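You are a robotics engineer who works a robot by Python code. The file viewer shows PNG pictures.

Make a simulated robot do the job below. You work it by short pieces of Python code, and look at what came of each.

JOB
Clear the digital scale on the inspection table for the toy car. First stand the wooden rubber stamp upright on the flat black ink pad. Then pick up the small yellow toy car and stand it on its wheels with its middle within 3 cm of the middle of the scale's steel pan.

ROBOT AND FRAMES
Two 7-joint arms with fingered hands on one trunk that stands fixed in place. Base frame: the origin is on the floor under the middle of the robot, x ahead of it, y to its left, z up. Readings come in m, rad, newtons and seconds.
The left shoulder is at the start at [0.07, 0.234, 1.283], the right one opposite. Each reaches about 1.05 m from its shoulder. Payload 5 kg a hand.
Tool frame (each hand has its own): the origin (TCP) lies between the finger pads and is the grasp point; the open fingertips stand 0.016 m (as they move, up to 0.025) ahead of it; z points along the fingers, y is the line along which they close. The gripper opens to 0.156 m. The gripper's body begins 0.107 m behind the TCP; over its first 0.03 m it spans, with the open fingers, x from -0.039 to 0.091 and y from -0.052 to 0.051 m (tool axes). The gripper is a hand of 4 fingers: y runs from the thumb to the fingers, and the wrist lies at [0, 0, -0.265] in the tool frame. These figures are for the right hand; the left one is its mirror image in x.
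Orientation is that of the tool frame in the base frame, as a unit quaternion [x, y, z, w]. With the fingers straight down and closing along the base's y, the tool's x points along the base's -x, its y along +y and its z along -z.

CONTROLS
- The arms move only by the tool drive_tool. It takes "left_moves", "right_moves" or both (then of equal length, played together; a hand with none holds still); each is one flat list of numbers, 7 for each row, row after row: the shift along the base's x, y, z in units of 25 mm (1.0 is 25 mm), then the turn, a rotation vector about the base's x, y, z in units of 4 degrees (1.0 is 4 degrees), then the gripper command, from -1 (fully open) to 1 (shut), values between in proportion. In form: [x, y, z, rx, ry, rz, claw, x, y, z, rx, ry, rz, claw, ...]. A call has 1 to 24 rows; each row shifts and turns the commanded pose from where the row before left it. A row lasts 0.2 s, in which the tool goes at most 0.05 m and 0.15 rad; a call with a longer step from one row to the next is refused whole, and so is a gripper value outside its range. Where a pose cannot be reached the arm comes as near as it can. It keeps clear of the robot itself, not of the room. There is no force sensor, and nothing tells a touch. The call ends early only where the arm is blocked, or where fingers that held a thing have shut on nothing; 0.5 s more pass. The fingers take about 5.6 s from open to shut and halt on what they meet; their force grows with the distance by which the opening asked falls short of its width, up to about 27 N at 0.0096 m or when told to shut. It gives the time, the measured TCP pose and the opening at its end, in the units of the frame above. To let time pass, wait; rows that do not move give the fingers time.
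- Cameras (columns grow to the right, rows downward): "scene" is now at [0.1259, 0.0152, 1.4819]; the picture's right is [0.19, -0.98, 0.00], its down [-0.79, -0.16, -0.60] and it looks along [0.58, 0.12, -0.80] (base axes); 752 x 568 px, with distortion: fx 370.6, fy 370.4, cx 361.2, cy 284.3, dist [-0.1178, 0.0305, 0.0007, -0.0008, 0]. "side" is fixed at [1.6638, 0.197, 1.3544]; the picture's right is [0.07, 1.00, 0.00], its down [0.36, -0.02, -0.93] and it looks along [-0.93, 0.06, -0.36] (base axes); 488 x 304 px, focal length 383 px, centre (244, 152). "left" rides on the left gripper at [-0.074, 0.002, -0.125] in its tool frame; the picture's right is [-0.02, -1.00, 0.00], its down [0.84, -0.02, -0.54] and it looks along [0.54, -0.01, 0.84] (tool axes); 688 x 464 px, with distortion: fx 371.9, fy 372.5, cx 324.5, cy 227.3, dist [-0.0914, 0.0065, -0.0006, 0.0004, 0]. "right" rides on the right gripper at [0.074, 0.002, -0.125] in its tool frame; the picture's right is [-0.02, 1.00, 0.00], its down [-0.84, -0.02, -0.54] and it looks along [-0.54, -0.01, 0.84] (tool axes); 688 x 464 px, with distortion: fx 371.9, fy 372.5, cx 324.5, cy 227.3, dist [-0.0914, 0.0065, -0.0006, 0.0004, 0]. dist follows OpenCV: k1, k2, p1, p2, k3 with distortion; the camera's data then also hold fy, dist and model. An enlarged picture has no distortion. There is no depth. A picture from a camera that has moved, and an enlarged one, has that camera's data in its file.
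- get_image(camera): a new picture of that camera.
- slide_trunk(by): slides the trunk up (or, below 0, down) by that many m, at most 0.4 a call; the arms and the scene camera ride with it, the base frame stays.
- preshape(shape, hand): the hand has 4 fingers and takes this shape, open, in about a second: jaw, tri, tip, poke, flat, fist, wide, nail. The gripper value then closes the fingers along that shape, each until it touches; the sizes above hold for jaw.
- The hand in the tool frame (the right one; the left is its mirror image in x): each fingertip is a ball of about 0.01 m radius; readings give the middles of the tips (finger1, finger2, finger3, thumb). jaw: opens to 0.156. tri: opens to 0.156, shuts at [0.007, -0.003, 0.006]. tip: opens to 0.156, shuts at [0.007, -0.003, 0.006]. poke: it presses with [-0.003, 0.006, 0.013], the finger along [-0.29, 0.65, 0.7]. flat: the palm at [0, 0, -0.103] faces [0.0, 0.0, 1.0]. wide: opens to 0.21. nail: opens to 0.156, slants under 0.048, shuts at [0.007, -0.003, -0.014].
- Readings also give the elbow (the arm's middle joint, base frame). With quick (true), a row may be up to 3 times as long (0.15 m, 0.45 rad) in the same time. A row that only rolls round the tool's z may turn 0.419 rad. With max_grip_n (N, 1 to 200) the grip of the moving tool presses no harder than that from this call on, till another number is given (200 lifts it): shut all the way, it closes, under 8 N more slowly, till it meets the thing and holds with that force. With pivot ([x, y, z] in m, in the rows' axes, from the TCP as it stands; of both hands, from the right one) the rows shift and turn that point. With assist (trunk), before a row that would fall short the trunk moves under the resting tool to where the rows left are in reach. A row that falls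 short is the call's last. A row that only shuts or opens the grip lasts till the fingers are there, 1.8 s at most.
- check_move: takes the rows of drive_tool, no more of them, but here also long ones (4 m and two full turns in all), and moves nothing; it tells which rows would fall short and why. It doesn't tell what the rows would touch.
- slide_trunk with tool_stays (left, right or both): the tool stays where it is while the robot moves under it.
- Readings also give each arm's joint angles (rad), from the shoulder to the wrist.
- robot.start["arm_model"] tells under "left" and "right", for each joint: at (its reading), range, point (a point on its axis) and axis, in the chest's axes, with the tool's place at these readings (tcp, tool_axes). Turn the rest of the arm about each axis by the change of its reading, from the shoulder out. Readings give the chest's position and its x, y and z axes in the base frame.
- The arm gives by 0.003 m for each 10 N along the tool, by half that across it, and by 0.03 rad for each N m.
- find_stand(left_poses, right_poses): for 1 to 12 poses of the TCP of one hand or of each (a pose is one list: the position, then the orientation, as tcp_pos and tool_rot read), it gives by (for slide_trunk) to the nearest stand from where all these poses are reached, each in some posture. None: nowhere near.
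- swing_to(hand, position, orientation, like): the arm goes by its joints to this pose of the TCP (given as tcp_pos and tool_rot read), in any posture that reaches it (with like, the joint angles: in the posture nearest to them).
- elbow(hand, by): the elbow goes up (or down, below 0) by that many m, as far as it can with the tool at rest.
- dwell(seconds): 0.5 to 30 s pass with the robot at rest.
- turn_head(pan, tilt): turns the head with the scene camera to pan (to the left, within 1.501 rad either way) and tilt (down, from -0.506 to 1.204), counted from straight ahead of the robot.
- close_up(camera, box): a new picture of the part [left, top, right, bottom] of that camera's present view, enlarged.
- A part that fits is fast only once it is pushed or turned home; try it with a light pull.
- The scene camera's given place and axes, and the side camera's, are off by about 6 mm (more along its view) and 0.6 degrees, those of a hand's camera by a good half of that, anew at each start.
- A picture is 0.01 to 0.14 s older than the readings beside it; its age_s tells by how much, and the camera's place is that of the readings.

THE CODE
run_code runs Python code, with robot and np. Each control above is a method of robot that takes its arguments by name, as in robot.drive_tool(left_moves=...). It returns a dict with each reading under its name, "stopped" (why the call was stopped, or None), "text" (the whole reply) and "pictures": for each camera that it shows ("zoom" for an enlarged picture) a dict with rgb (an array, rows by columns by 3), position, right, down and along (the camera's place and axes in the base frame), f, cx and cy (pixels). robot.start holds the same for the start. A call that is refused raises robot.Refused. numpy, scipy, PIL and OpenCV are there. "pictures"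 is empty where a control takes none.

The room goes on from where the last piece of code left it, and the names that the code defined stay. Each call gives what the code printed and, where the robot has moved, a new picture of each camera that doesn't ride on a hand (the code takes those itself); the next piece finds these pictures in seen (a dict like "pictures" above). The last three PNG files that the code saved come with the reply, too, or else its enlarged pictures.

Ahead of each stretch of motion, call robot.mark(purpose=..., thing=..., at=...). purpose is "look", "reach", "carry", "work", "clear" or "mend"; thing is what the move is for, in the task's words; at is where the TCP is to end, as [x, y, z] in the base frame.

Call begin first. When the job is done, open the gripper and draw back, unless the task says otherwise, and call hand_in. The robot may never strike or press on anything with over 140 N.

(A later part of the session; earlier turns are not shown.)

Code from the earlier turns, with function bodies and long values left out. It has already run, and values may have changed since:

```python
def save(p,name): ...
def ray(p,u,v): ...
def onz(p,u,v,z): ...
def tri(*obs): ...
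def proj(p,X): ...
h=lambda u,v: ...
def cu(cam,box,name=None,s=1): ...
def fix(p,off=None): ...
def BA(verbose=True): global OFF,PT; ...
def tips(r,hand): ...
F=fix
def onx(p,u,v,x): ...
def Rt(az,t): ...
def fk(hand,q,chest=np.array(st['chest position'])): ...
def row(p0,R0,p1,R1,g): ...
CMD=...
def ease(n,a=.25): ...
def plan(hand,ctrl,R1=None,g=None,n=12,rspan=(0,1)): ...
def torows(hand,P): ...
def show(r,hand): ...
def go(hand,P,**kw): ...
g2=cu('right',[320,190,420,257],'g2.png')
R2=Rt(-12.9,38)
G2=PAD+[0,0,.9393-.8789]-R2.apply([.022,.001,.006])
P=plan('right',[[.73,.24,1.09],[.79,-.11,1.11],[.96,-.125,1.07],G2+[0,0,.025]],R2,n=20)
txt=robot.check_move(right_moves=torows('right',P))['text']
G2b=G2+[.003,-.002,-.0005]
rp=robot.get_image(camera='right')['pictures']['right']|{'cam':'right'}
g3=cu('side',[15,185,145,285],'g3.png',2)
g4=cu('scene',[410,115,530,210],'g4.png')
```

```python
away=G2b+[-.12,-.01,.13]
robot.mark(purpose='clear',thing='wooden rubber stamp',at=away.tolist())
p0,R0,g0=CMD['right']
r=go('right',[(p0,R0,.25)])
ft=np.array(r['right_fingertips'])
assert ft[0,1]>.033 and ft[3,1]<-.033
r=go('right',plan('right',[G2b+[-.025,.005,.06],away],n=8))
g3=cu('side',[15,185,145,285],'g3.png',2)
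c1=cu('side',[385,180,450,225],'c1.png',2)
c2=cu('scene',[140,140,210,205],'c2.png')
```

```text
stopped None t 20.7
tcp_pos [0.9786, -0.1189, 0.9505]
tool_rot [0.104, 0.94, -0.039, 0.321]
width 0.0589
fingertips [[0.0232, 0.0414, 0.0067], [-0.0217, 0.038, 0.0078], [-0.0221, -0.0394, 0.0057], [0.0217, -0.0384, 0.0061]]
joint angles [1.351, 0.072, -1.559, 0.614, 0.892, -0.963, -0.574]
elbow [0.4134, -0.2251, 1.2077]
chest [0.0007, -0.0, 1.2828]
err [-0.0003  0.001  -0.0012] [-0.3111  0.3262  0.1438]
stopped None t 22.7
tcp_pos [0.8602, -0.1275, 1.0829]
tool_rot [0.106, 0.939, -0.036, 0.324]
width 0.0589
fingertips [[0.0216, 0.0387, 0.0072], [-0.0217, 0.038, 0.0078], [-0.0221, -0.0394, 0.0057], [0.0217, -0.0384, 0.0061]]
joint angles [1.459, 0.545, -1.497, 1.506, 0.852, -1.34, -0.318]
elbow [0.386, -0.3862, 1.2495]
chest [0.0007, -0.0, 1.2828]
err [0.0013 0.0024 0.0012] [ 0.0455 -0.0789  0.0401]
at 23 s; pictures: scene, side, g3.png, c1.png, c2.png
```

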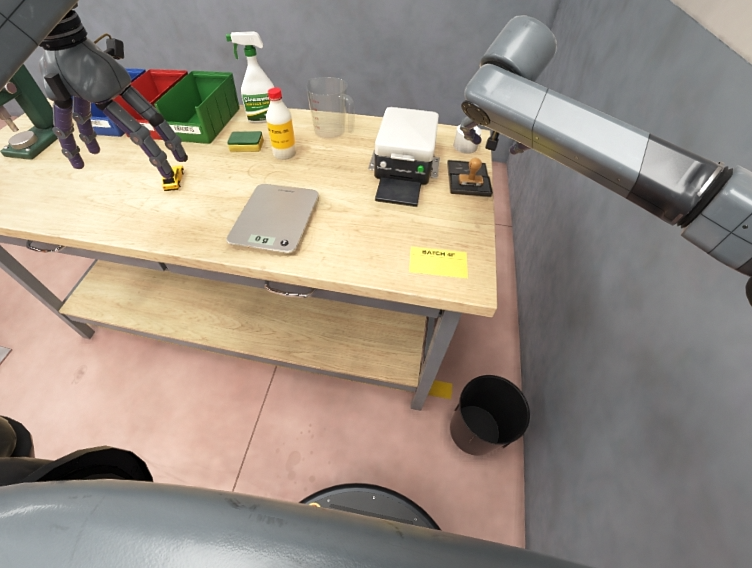

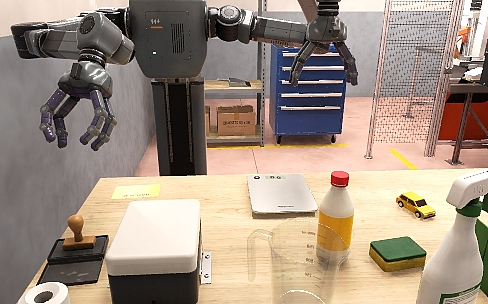

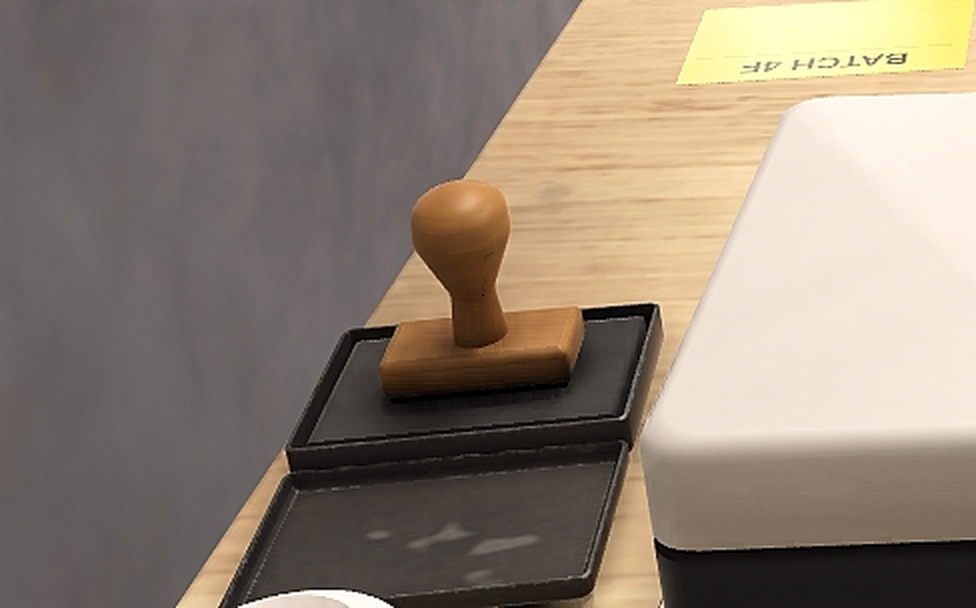

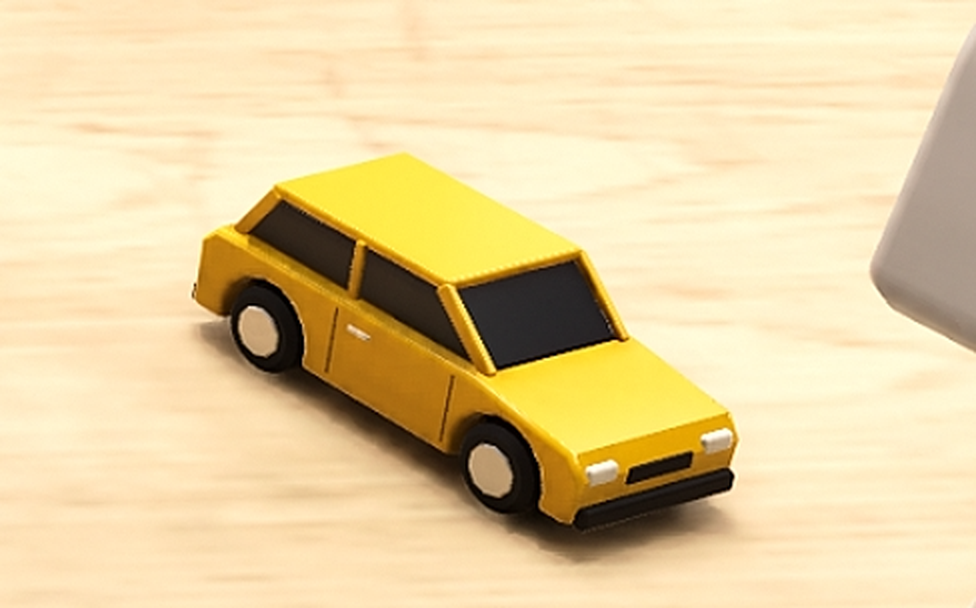

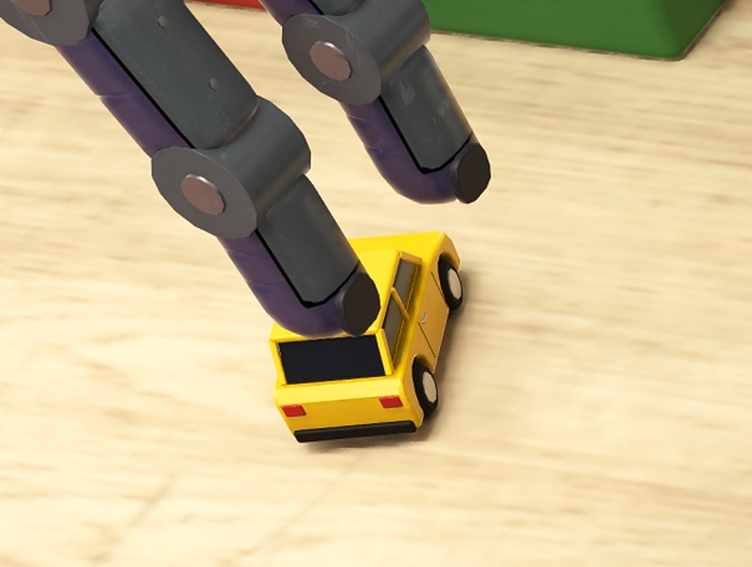

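```python
d=PT['wf']-PT['wr'];hd=np.degrees(np.arctan2(d[1],d[0]));print(hd)
ex=np.array([np.cos(np.radians(hd)),np.sin(np.radians(hd)),0]);ey=np.array([-ex[1],ex[0],0])
O=PT['wr'].copy();O[2]=.860
loc=lambda X:np.array([(X-O)@ex,(X-O)@ey,X[2]-.86])
for n,ob in {'roofRR':[(F(c1),*h(277,187)),(F(g2),421,297)],'roofRL':[(F(c1),*h(403,153)),(F(c2),273,338)],'roofFR':[(F(c1),*h(445,285)),(F(g2),253,346),(F(c2),400,252)],'roofFL':[(F(c1),*h(583,252)),(F(g2),353,375)],
 'tailR':[(F(c2),391,402),(F(g2),466,193)],'tailL':[(F(c2),294,411),(F(g2),554,228)],'hoodR':[(F(c1),*h(575,455)),(F(c2),445,233),(F(g2),122,303)],'handle':[(F(c1),*h(358,333)),(F(g2),289,248),(F(c2),425,320)],'beltB':[(F(c1),*h(354,293)),(F(g2),321,264)],'sill':[(F(c1),*h(328,373)),(F(g2),309,190)]}.items():
    X,e=tri(*ob);print(n,X,loc(X),e)
pl,Rl,_=CMD['left']
Cc=O+ex*.028+ey*.0195;print(Cc)
PAN=np.array([.7358,.3495,.8789])
for t in (15,20,25,28,30,35):
    Rc=Rt(hd,t);Gc=Cc+[0,0,.022]
    print(t,robot.find_stand(left_poses=[list(Gc)+list(Rc.as_quat())])['text'])
    W=[(pl,Rl),(Gc-Rc.apply([0,0,.07]),Rc),(Gc,Rc)]
    print(robot.check_move(left_moves=sum([row(*W[i],*W[i+1],0) for i in range(len(W)-1)],[]))['text'])
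```

```text
20.032853533561024
roofRR [0.8076 0.661  0.8967] [-0.0063  0.0056  0.0367] [0.0003, 0.0003]
roofRL [0.7967 0.691  0.8972] [-0.0062  0.0375  0.0372] [0.0001, 0.0001]
roofFR [0.8481 0.6744 0.8969] [0.0364 0.0043 0.0369] [0.0004, 0.0008, 0.0005]
roofFL [0.8369 0.7068 0.8969] [0.037  0.0385 0.0369] [0.0004, 0.0004]
tailR [0.7958 0.6575 0.8779] [-0.0186  0.0063  0.0179] [0.0001, 0.0001]
tailL [0.7853 0.6863 0.8779] [-0.0185  0.037   0.0179] [0.0002, 0.0002]
hoodR [0.882  0.6844 0.8798] [0.0716 0.0021 0.0198] [0.0004, 0.0008, 0.0006]
handle [0.836  0.6662 0.88  ] [0.0222 0.0007 0.02  ] [0.0, 0.0005, 0.0005]
beltB [0.8298 0.6674 0.8848] [0.0168 0.004  0.0248] [0.0003, 0.0003]
sill [0.8308 0.6647 0.8688] [0.0168 0.0011 0.0088] [0.0003, 0.0003]
[0.835  0.6858 0.86  ]
15 by: None
left hand would fall short: row 1, 2 (row 1: the arm is stretched; short by 0.025 m and 0.035 rad; no clear posture reaches the last pose from here; with assist the robot looks for a place from which the rows are in reach)
left fingertips at the last pose, as now bent (base frame): [[0.826, 0.775, 0.882], [0.786, 0.761, 0.871], [0.846, 0.595, 0.871], [0.886, 0.61, 0.882]]
20 by: None
left hand would fall short: row 2 (row 2: the arm is stretched; short by 0.056 m and 0.0 rad; no clear posture reaches the last pose from here; it does with the tool turned by [0.175, -0.489, 0.0] rad about the base axes; with assist the robot looks for a place from which the rows are in reach)
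left fingertips at the last pose, as now bent (base frame): [[0.826, 0.775, 0.884], [0.787, 0.761, 0.869], [0.847, 0.596, 0.869], [0.886, 0.61, 0.884]]
25 by: None
left hand would fall short: row 2 (row 2: the arm is stretched; short by 0.012 m and 0.0 rad; the last pose is in reach with the trunk moved by -0.05 m; with assist the robot looks for a place from which the rows are in reach)
left fingertips at the last pose, as now bent (base frame): [[0.825, 0.775, 0.886], [0.788, 0.762, 0.867], [0.848, 0.596, 0.867], [0.886, 0.61, 0.886]]
28 by: None
every row is in reach
left fingertips at the last pose, as now bent (base frame): [[0.825, 0.775, 0.887], [0.789, 0.762, 0.866], [0.849, 0.597, 0.866], [0.885, 0.61, 0.887]]
30 by: None
every row is in reach
left fingertips at the last pose, as now bent (base frame): [[0.825, 0.775, 0.888], [0.789, 0.762, 0.866], [0.849, 0.597, 0.866], [0.885, 0.61, 0.888]]
35 by: -0.1
every row is in reach
left fingertips at the last pose, as now bent (base frame): [[0.824, 0.775, 0.89], [0.791, 0.763, 0.865], [0.851, 0.597, 0.865], [0.885, 0.61, 0.89]]
at 23 s; pictures: scene, side
```

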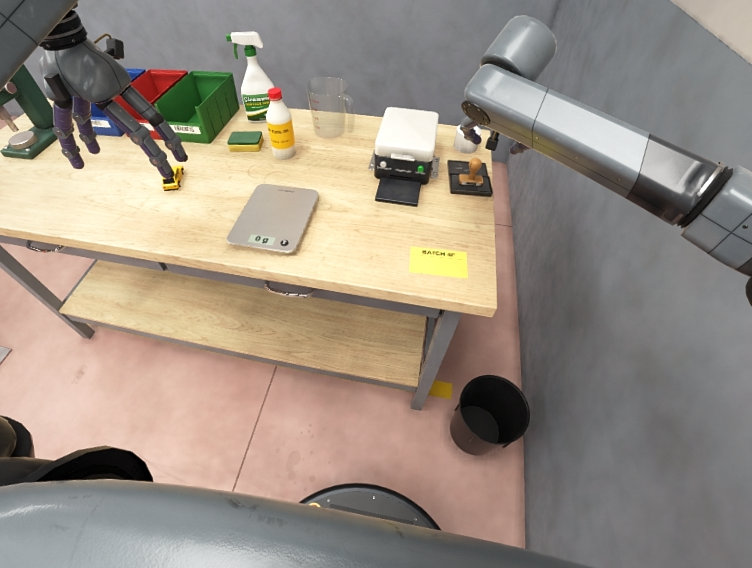

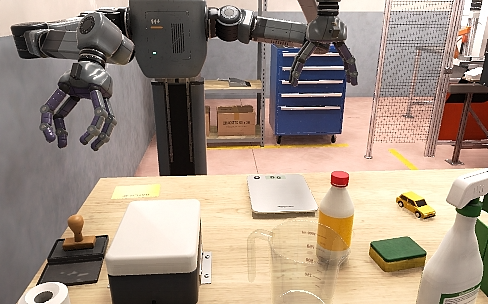

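```python
Cg=O+ex*.026+ey*.0215+[0,0,.017]
PINL=np.array([.022,0,.006])
Rc=Rt(hd,36);Gc=Cg-Rc.apply(PINL)
Rp=Rt(0,36);Gp=np.array([.742,.3495,.8789+.017])-Rp.apply(PINL)
pre=Gc-ex*.015+[0,0,.055]
W=[(pl,Rl),(pre,Rc),(Gc,Rc),(Gc+[0,0,.08],Rc),(Gp+[0,0,.06],Rp),(Gp,Rp)]
txt=robot.check_move(left_moves=sum([row(*W[i],*W[i+1],0) for i in range(len(W)-1)],[]))['text'];print(txt,Cg,Gc)
assert txt.startswith('every row')
P=plan('left',[pre-ex*.06+[0,0,.12],pre],Rc,g=.12,n=15,rspan=(0,.9))
txt=robot.check_move(left_moves=torows('left',P))['text'];print(txt)
assert txt.startswith('every row')
robot.mark(purpose='reach',thing='small yellow toy car',at=Gc.tolist())
r=go('left',P)
lp=robot.get_image(camera='left')['pictures']['left']|{'cam':'left'};save(lp,'l.png')
c3=cu('side',[355,140,475,230],'c3.png',2)
print(proj(F(lp),Cg))
```

```text
every row is in reach
left fingertips at the last pose, as now bent (base frame): [[0.777, 0.437, 0.922], [0.741, 0.437, 0.896], [0.741, 0.261, 0.896], [0.777, 0.261, 0.922]] [0.8325 0.687  0.877 ] [0.8459 0.6919 0.8948]
every row is in reach
left fingertips at the last pose, as now bent (base frame): [[0.821, 0.776, 0.958], [0.788, 0.764, 0.932], [0.848, 0.598, 0.932], [0.881, 0.611, 0.958]]
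stopped None t 26.2
tcp_pos [0.8308, 0.6862, 0.9493]
tool_rot [-0.164, 0.937, 0.054, 0.304]
width 0.0649
fingertips [[-0.0216, 0.0423, 0.0066], [0.0218, 0.0425, 0.0063], [0.0216, -0.0421, 0.0058], [-0.0233, -0.042, 0.0062]]
joint angles [0.918, 0.878, -0.696, 0.955, 0.887, -0.991, 1.852]
elbow [0.2743, 0.4893, 1.1558]
chest [0.0007, 0.0001, 1.2831]
err [-0.001  -0.0006 -0.0005] [ 0.068   0.0618 -0.1498]
[316.3453 226.34  ]
at 26 s; pictures: scene, side, l.png, c3.png
```

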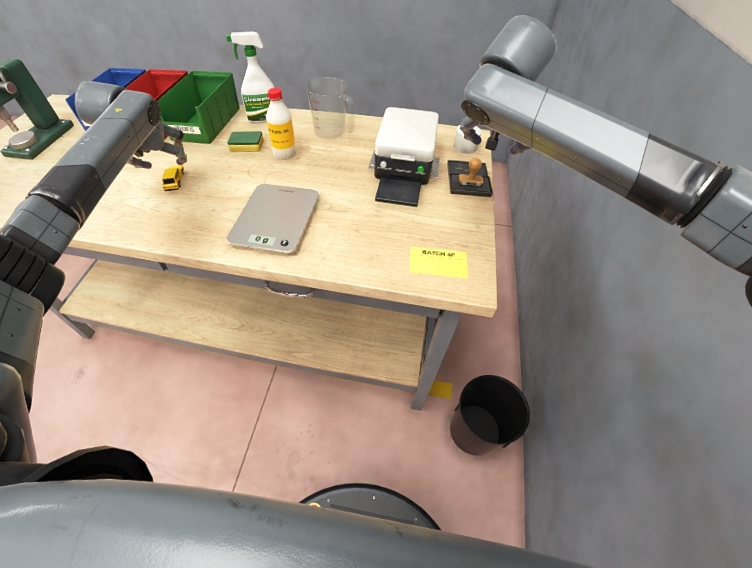

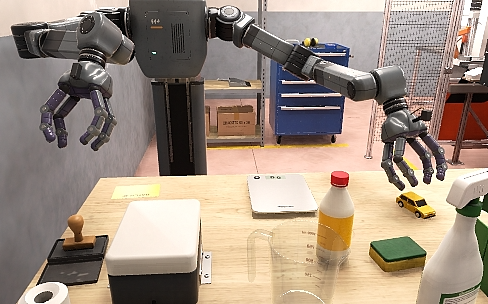

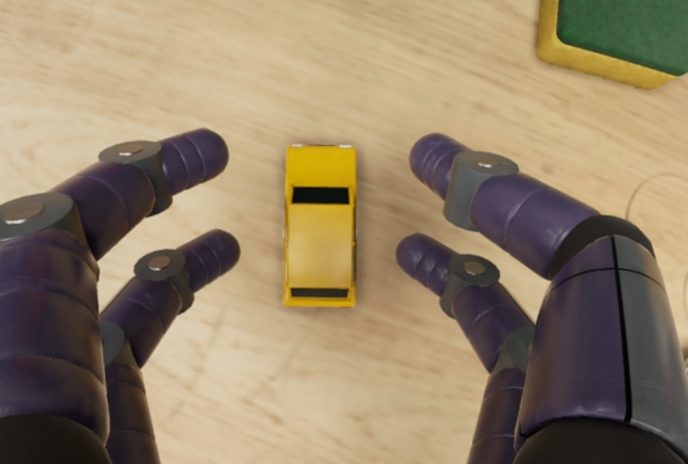

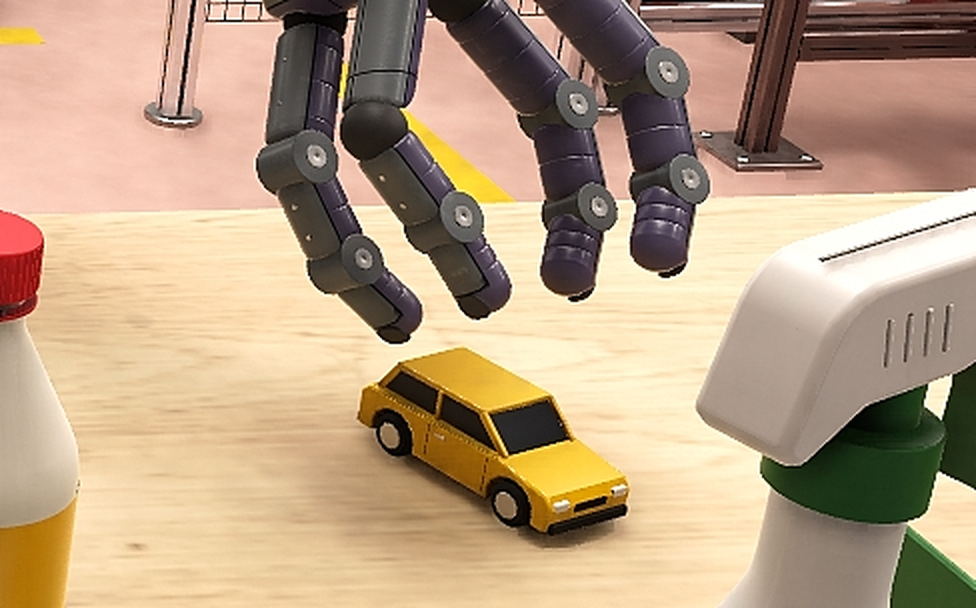

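```python
print([proj(F(lp),X) for X in tips(r,'left')],[2*proj(F(c3),X) for X in tips(r,'left')])
Gc2=Gc-ey*.001
r=go('left',plan('left',[Gc2+[0,0,.02],Gc2],n=7))
lp=robot.get_image(camera='left')['pictures']['left']|{'cam':'left'};save(lp,'l.png')
c3=cu('side',[375,165,465,230],'c3.png',2)
c4=cu('scene',[130,140,215,205],'c4.png')
print([loc(X) for X in tips(r,'left')])
```

```text
[array([206.1725, 161.5581]), array([219.6293, 253.0104]), array([409.617 , 257.1592]), array([426.4936, 162.7592])] [array([649.5076, 248.6581]), array([561.2582, 272.5942]), array([393.0181, 310.0916]), array([480.8725, 286.1951])]
stopped None t 27.9
tcp_pos [0.8466, 0.6894, 0.8945]
tool_rot [-0.164, 0.937, 0.054, 0.304]
width 0.0673
fingertips [[-0.0215, 0.0434, 0.0074], [0.0221, 0.0437, 0.007], [0.0227, -0.0445, 0.0069], [-0.0216, -0.0443, 0.0054]]
joint angles [0.97, 0.754, -0.721, 0.714, 0.883, -0.88, 1.754]
elbow [0.3066, 0.4581, 1.1496]
chest [0.0007, -0.0, 1.2831]
err [ 0.0004 -0.0016 -0.0003] [ 0.068   0.0618 -0.1498]
[array([0.062 , 0.0622, 0.0412]), array([0.0264, 0.0626, 0.0159]), array([ 0.0257, -0.0256,  0.0155]), array([ 0.0606, -0.0255,  0.0427])]
at 28 s; pictures: scene, side, l.png, c3.png, c4.png
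```

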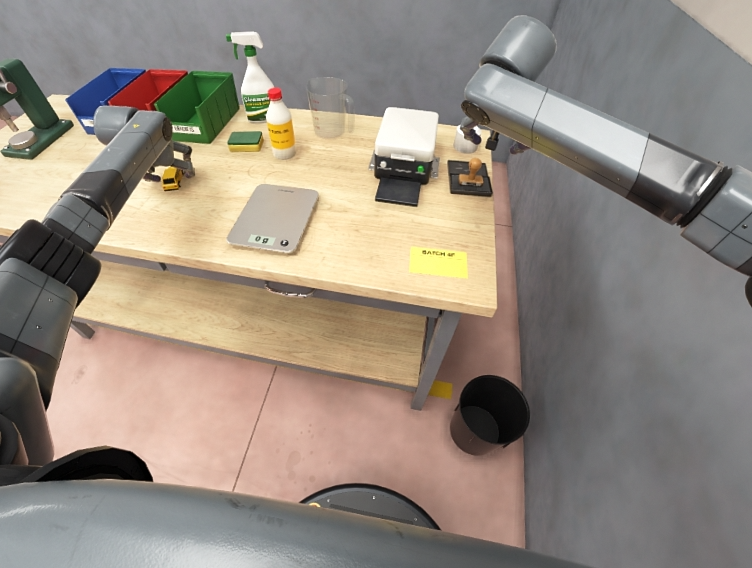

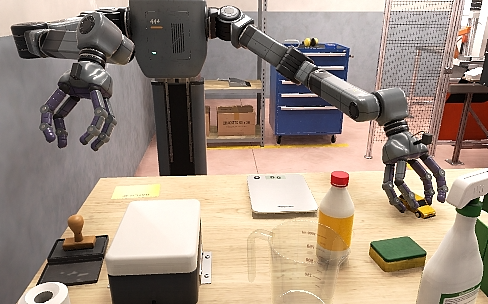

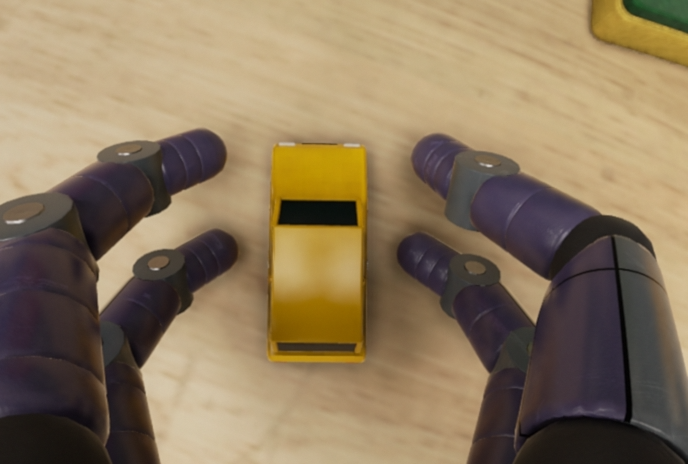

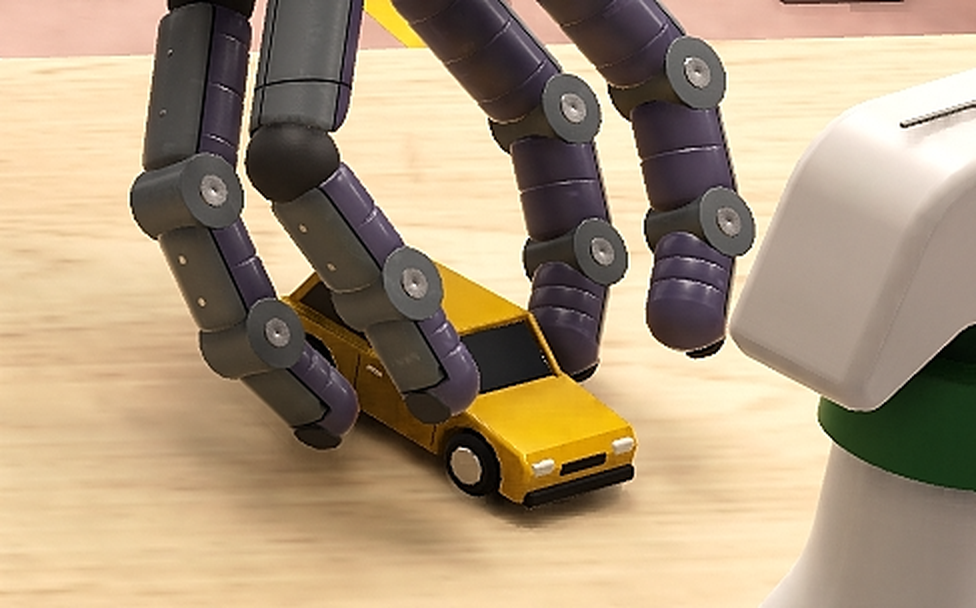

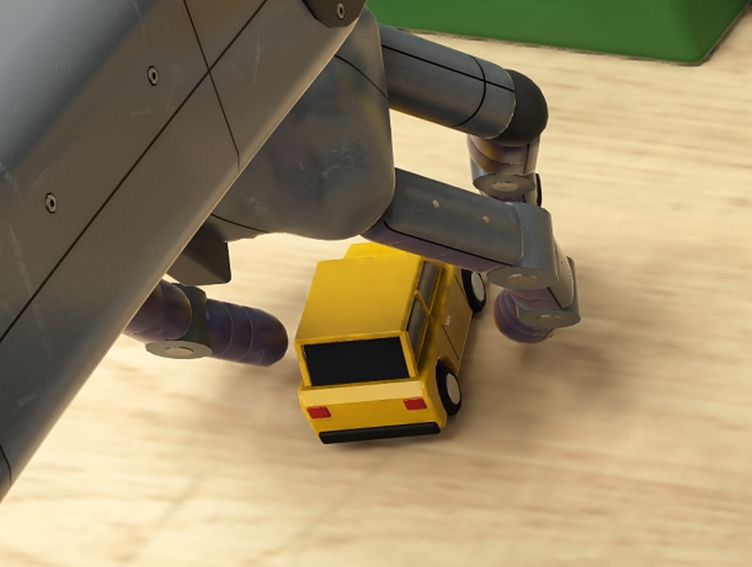

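```python
p0,R0,g0=CMD['left']
r=go('left',[(p0,R0,1.)],max_grip_n=12)
lp=robot.get_image(camera='left')['pictures']['left']|{'cam':'left'};save(lp,'l.png')
c3=cu('side',[375,165,465,230],'c3.png',2)
```

```text
stopped None t 33.1
tcp_pos [0.8468, 0.6896, 0.8943]
tool_rot [-0.164, 0.937, 0.054, 0.304]
width 0.0117
fingertips [[-0.0227, 0.008, 0.006], [0.0215, 0.028, 0.0078], [0.0225, -0.029, 0.0062], [-0.0213, -0.0088, 0.007]]
joint angles [0.972, 0.754, -0.721, 0.712, 0.883, -0.878, 1.754]
elbow [0.3075, 0.4595, 1.153]
chest [0.0007, -0.0, 1.2831]
err [ 0.0006 -0.0014 -0.0005] [ 0.068   0.0618 -0.1498]
at 34 s; pictures: scene, side, l.png, c3.png
```

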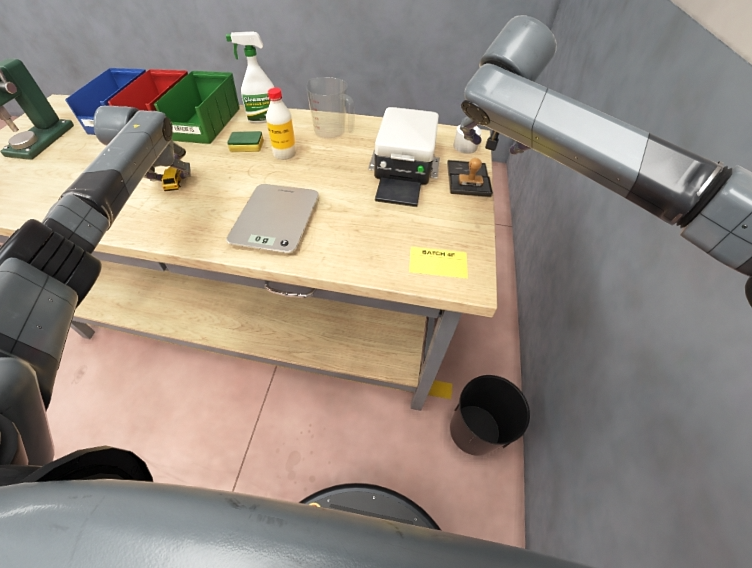

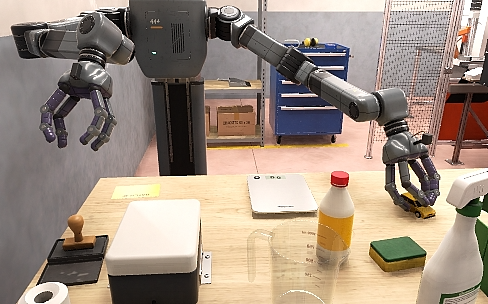

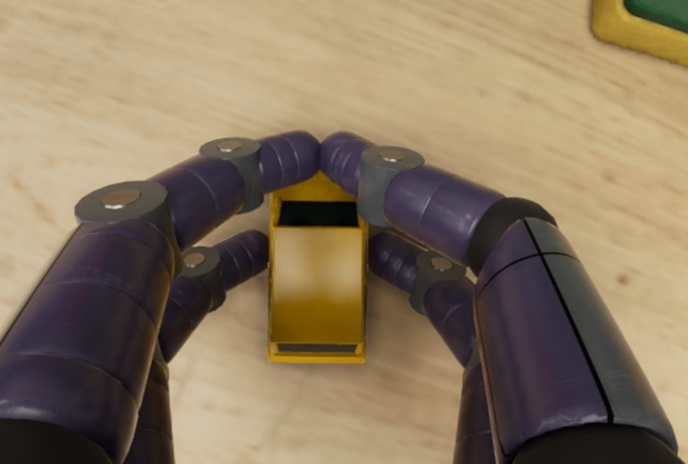

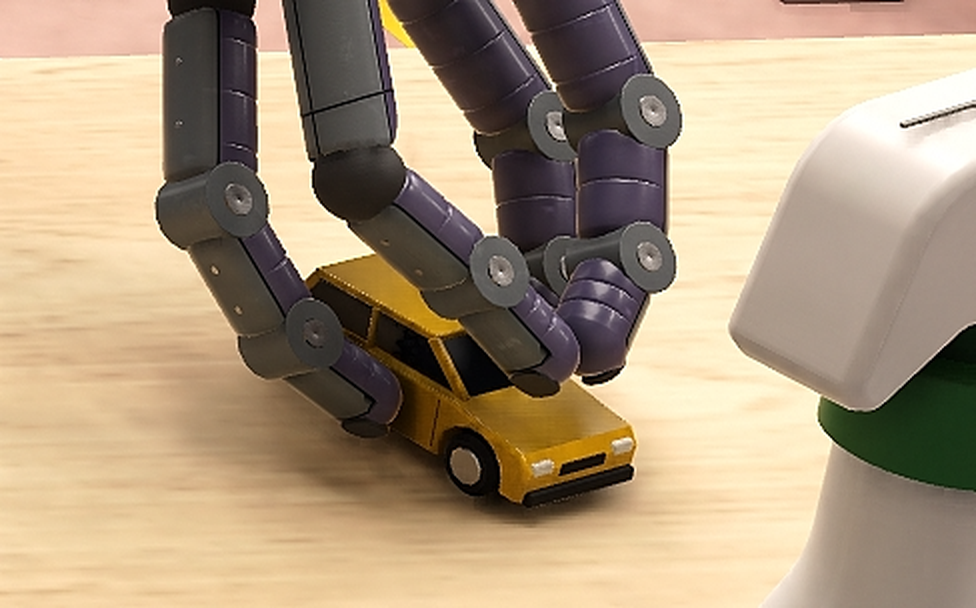

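```python
robot.mark(purpose='carry',thing='small yellow toy car',at=Gp.tolist())
r=go('left',plan('left',[Gc2+[0,0,.035]],n=5))
lp=robot.get_image(camera='left')['pictures']['left']|{'cam':'left'};save(lp,'l.png')
c3=cu('side',[375,160,465,225],'c3.png',2)
```

```text
stopped None t 35.1
tcp_pos [0.8456, 0.6909, 0.9301]
tool_rot [-0.164, 0.937, 0.054, 0.304]
width 0.0117
fingertips [[-0.0227, 0.008, 0.006], [0.0215, 0.028, 0.0078], [0.0225, -0.029, 0.0062], [-0.0213, -0.0088, 0.007]]
joint angles [0.984, 0.81, -0.744, 0.805, 0.899, -0.937, 1.796]
elbow [0.2969, 0.4744, 1.1645]
chest [0.0011, 0.0, 1.2827]
err [-0.0006 -0.0001  0.0003] [ 0.068   0.0618 -0.1498]
at 35 s; pictures: scene, side, l.png, c3.png
```

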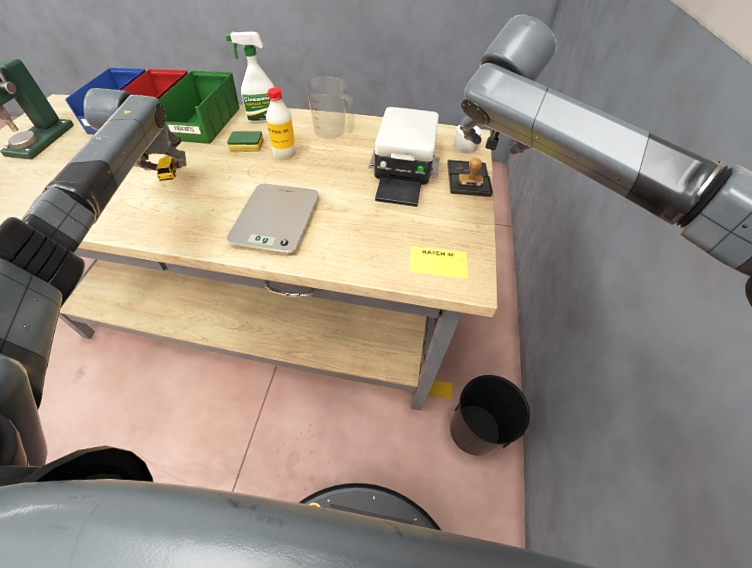

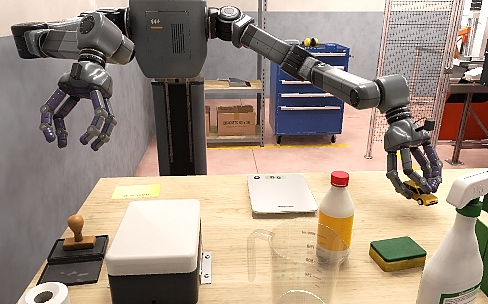

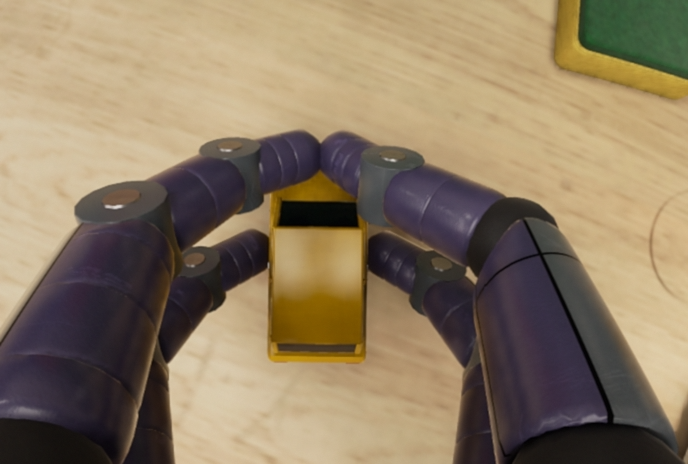

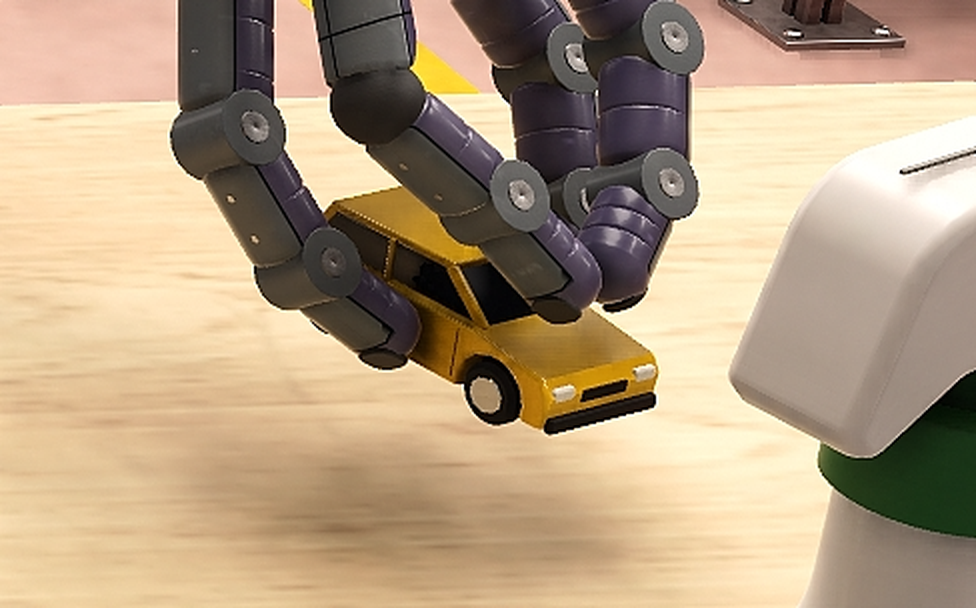

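```python
Gp=np.array([.739,.3495,.8789+.017])-Rp.apply(PINL)
robot.mark(purpose='carry',thing='small yellow toy car',at=Gp.tolist())
P=plan('left',[Gc2+[-.02,-.03,.11],Gp+[0,.02,.11],Gp+[0,0,.018]],Rp,n=15)
txt=robot.check_move(left_moves=torows('left',P))['text'];print(txt)
assert txt.startswith('every row')
r=go('left',P)
lp=robot.get_image(camera='left')['pictures']['left']|{'cam':'left'};save(lp,'l.png')
c3=cu('side',[235,155,330,222],'c3.png',2)
c4=cu('scene',[210,165,335,260],'c4.png')
```

```text
every row is in reach
left fingertips at the last pose, as now bent (base frame): [[0.774, 0.357, 0.94], [0.739, 0.377, 0.913], [0.739, 0.32, 0.913], [0.774, 0.34, 0.94]]
stopped None t 39.1
tcp_pos [0.7519, 0.348, 0.9306]
tool_rot [0.002, 0.951, 0.0, 0.308]
width 0.0117
fingertips [[-0.0227, 0.008, 0.006], [0.0215, 0.028, 0.0078], [0.0225, -0.029, 0.0062], [-0.0213, -0.0088, 0.007]]
joint angles [0.572, 1.014, -0.763, 1.848, 0.702, -1.096, 2.285]
elbow [0.2011, 0.5185, 1.1232]
chest [0.0006, 0.0011, 1.2818]
err [-0.0014 -0.0015 -0.0011] [ 0.0708  0.1089 -0.218 ]
at 40 s; pictures: scene, side, l.png, c3.png, c4.png
```

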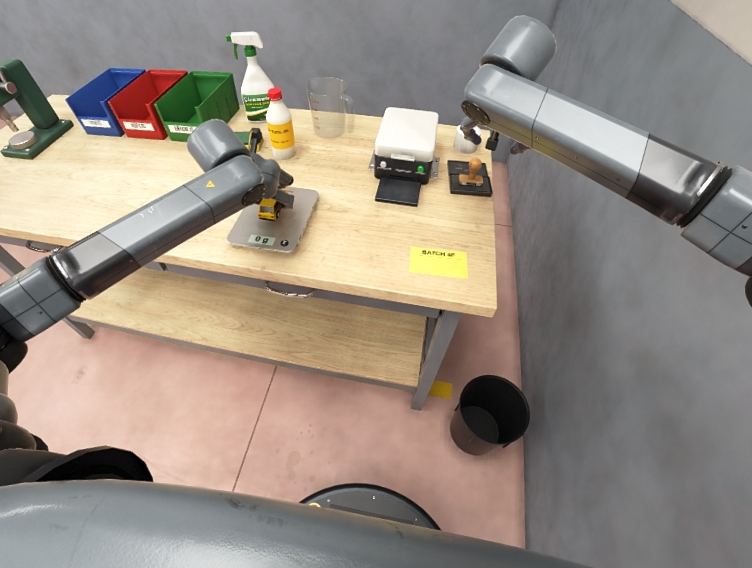

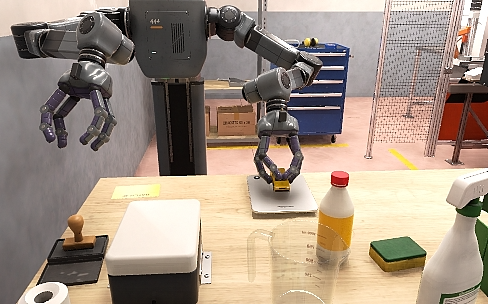

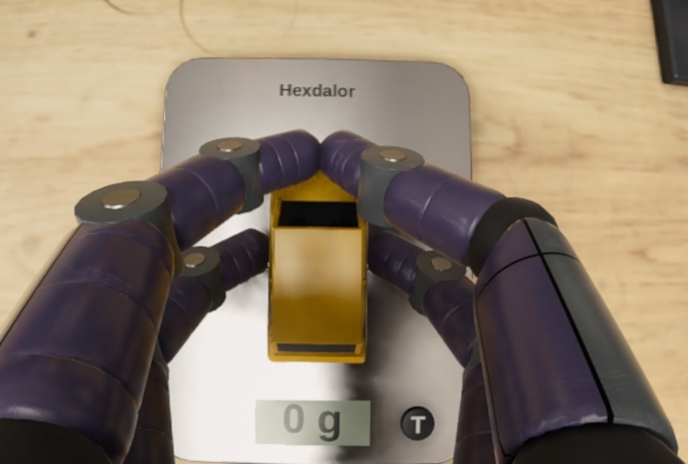

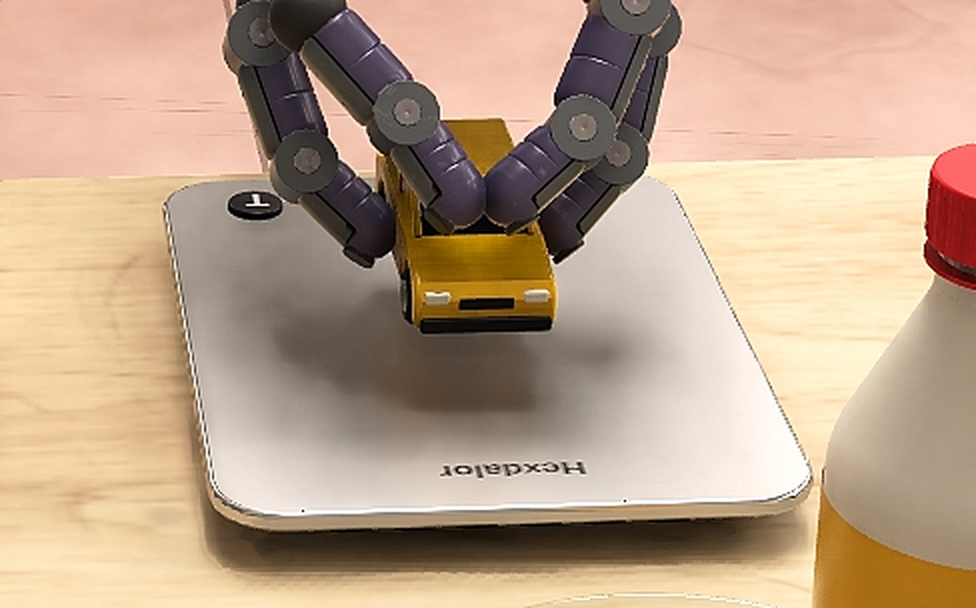

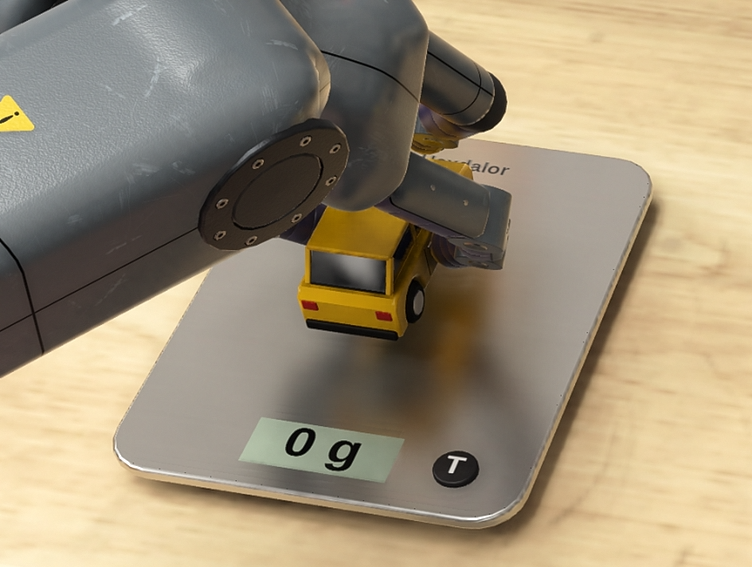

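```python
r=go('left',plan('left',[Gp+[0,0,-.0003]],n=6))
lp=robot.get_image(camera='left')['pictures']['left']|{'cam':'left'};save(lp,'l.png')
c3=cu('side',[235,155,330,222],'c3.png',2)
c4=cu('scene',[210,165,335,260],'c4.png')
```

```text
stopped None t 43.4
tcp_pos [0.7534, 0.3496, 0.9142]
tool_rot [0.001, 0.951, 0.0, 0.308]
width 0.0117
fingertips [[-0.0227, 0.008, 0.006], [0.0215, 0.028, 0.0078], [0.0225, -0.029, 0.0062], [-0.0213, -0.0088, 0.007]]
joint angles [0.553, 1.004, -0.77, 1.827, 0.682, -1.068, 2.286]
elbow [0.1987, 0.5174, 1.1198]
chest [0.0007, 0.0011, 1.2818]
err [0.0001 0.0001 0.0008] [ 0.0354  0.1089 -0.109 ]
at 44 s; pictures: scene, side, l.png, c3.png, c4.png
```

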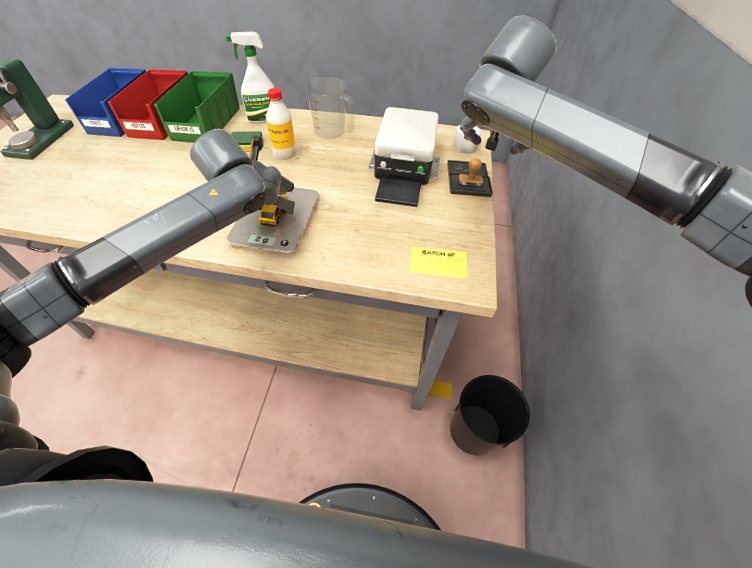

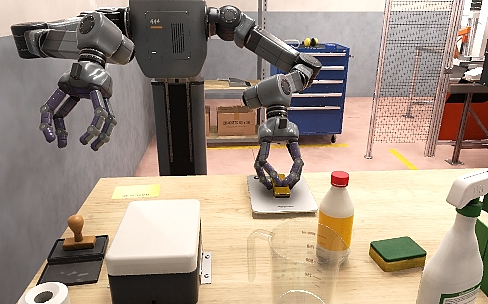

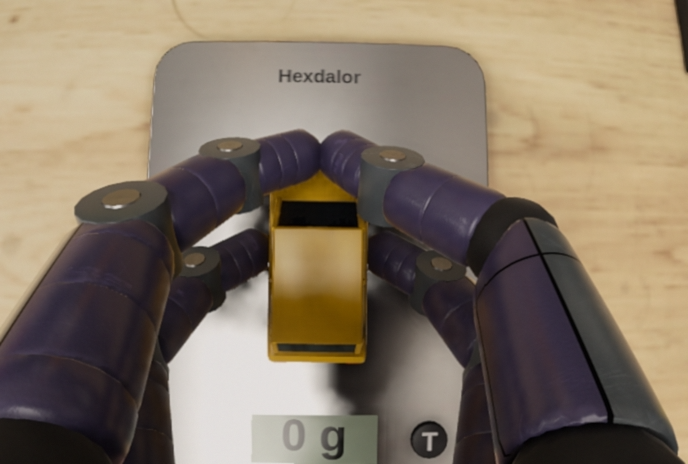

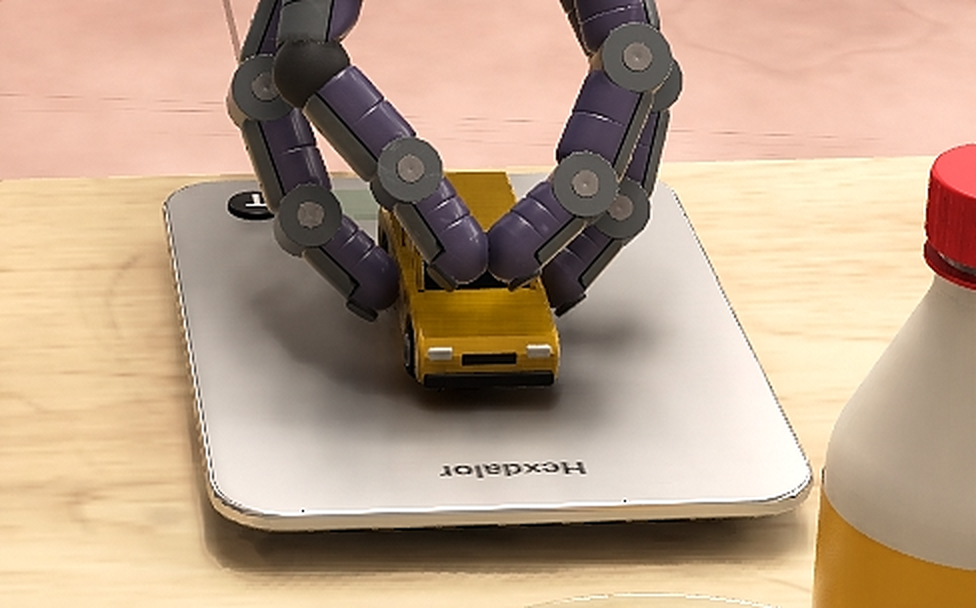

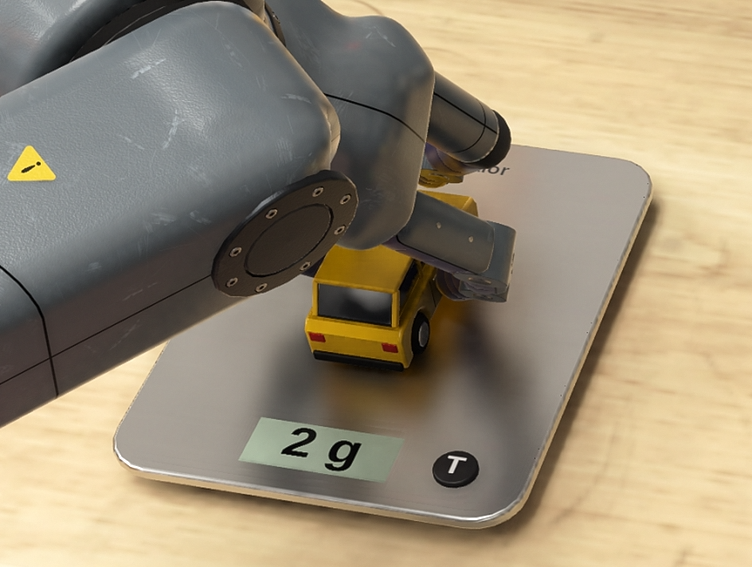

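```python
awayL=Gp+[-.05,.08,.17]
robot.mark(purpose='clear',thing='small yellow toy car',at=awayL.tolist())
p0,R0,g0=CMD['left']
r=go('left',[(p0,R0,.08)])
ft=np.array(r['left_fingertips'])
assert ft[1,1]>.039 and ft[2,1]<-.039
r=go('left',plan('left',[Gp+[0,0,.07],Gp+[-.01,0,.14],awayL],g=-.4,n=9))
c3=cu('side',[235,155,330,222],'c3.png',2)
c4=cu('scene',[210,165,335,260],'c4.png')
c5=cu('scene',[360,110,510,222],'c5.png')
```

```text
stopped None t 45.1
tcp_pos [0.7536, 0.3497, 0.914]
tool_rot [0.001, 0.951, 0.0, 0.308]
width 0.0714
fingertips [[-0.0218, 0.0451, 0.005], [0.0221, 0.0455, 0.0057], [0.0215, -0.0445, 0.0064], [-0.0231, -0.0459, 0.006]]
joint angles [0.553, 1.004, -0.77, 1.826, 0.682, -1.068, 2.285]
elbow [0.2, 0.5185, 1.1179]
chest [0.0006, 0.001, 1.2818]
err [0.0003 0.0002 0.0006] [ 0.0354  0.1089 -0.109 ]
stopped None t 47.3
tcp_pos [0.7019, 0.43, 1.0847]
tool_rot [0.002, 0.951, -0.001, 0.308]
width 0.1082
fingertips [[-0.0223, 0.0637, 0.0076], [0.0216, 0.064, 0.0065], [0.0227, -0.064, 0.0076], [-0.0211, -0.0638, 0.0061]]
joint angles [0.572, 1.349, -0.522, 2.033, 1.084, -1.182, 2.182]
elbow [0.1435, 0.5725, 1.221]
chest [0.0006, 0.0011, 1.2823]
err [-0.0014  0.0005  0.001 ] [-0.0382  0.1089 -0.2535]
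at 47 s; pictures: scene, side, c3.png, c4.png, c5.png
```

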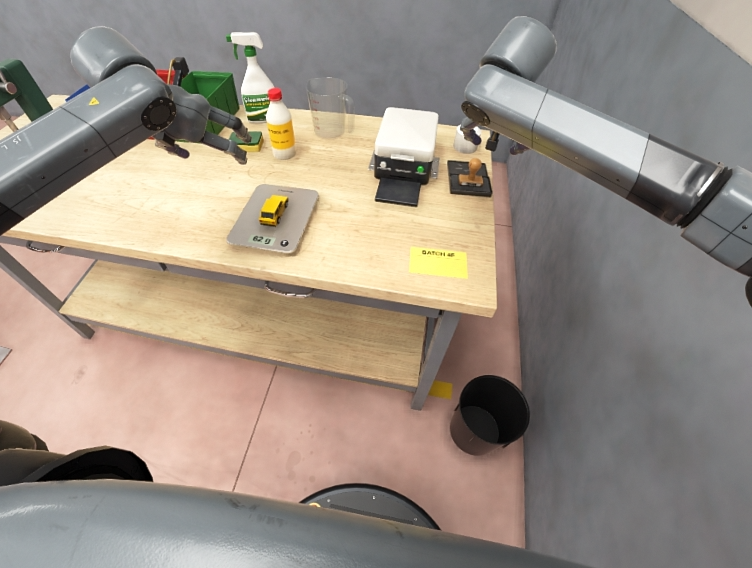

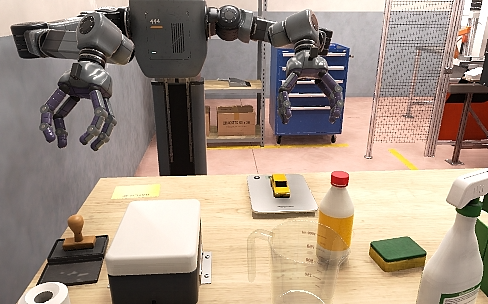

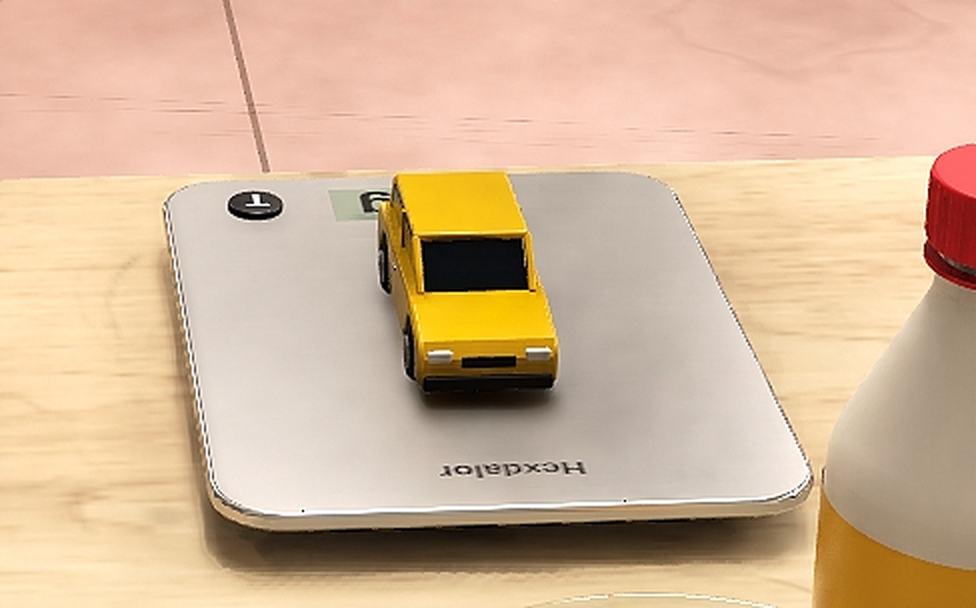

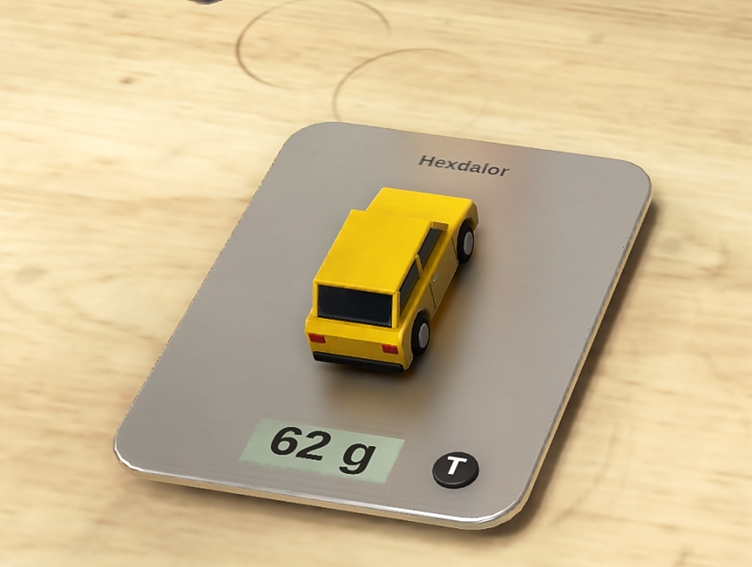

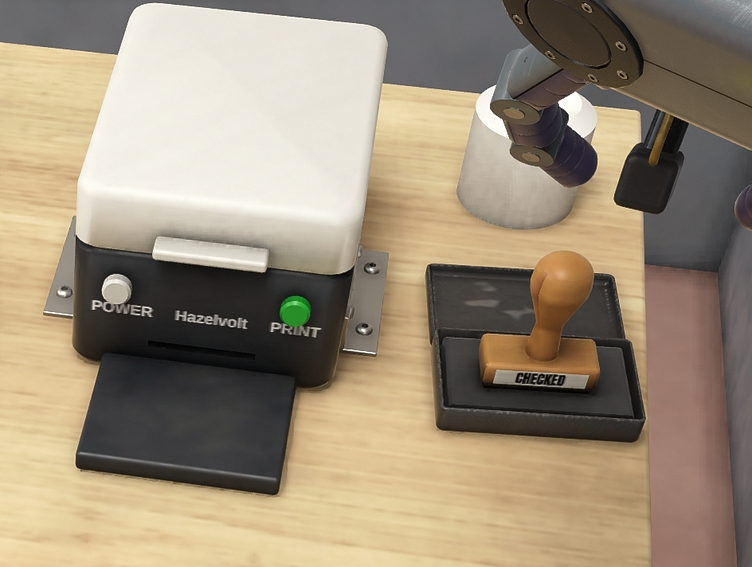

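```python
zp=.8789
tail=np.mean([onz(F(c4),u,v,zp+.018) for u,v in [(316,338),(390,349)]],0)
head=np.mean([onz(F(c3),*h(u,v),zp+.017) for u,v in [(439,356),(538,354)]],0)
wh=np.mean([onz(F(c4),u,v,zp+.0094) for u,v in [(424,335),(468,243)]],0)+[0,.0215,0]
print(tail,head,(tail+head)/2,wh,np.linalg.norm(((tail+head)/2-PAN)[:2]),np.linalg.norm((wh-PAN)[:2]))
c6=cu('scene',[210,165,335,260],'c6.png')
```

```text
[0.6921 0.35   0.8969] [0.7896 0.3495 0.8959] [0.7409 0.3497 0.8964] [0.7391 0.3499 0.8883] 0.0050712946749969096 0.0032988612372791696
at 47 s; pictures: c6.png
```

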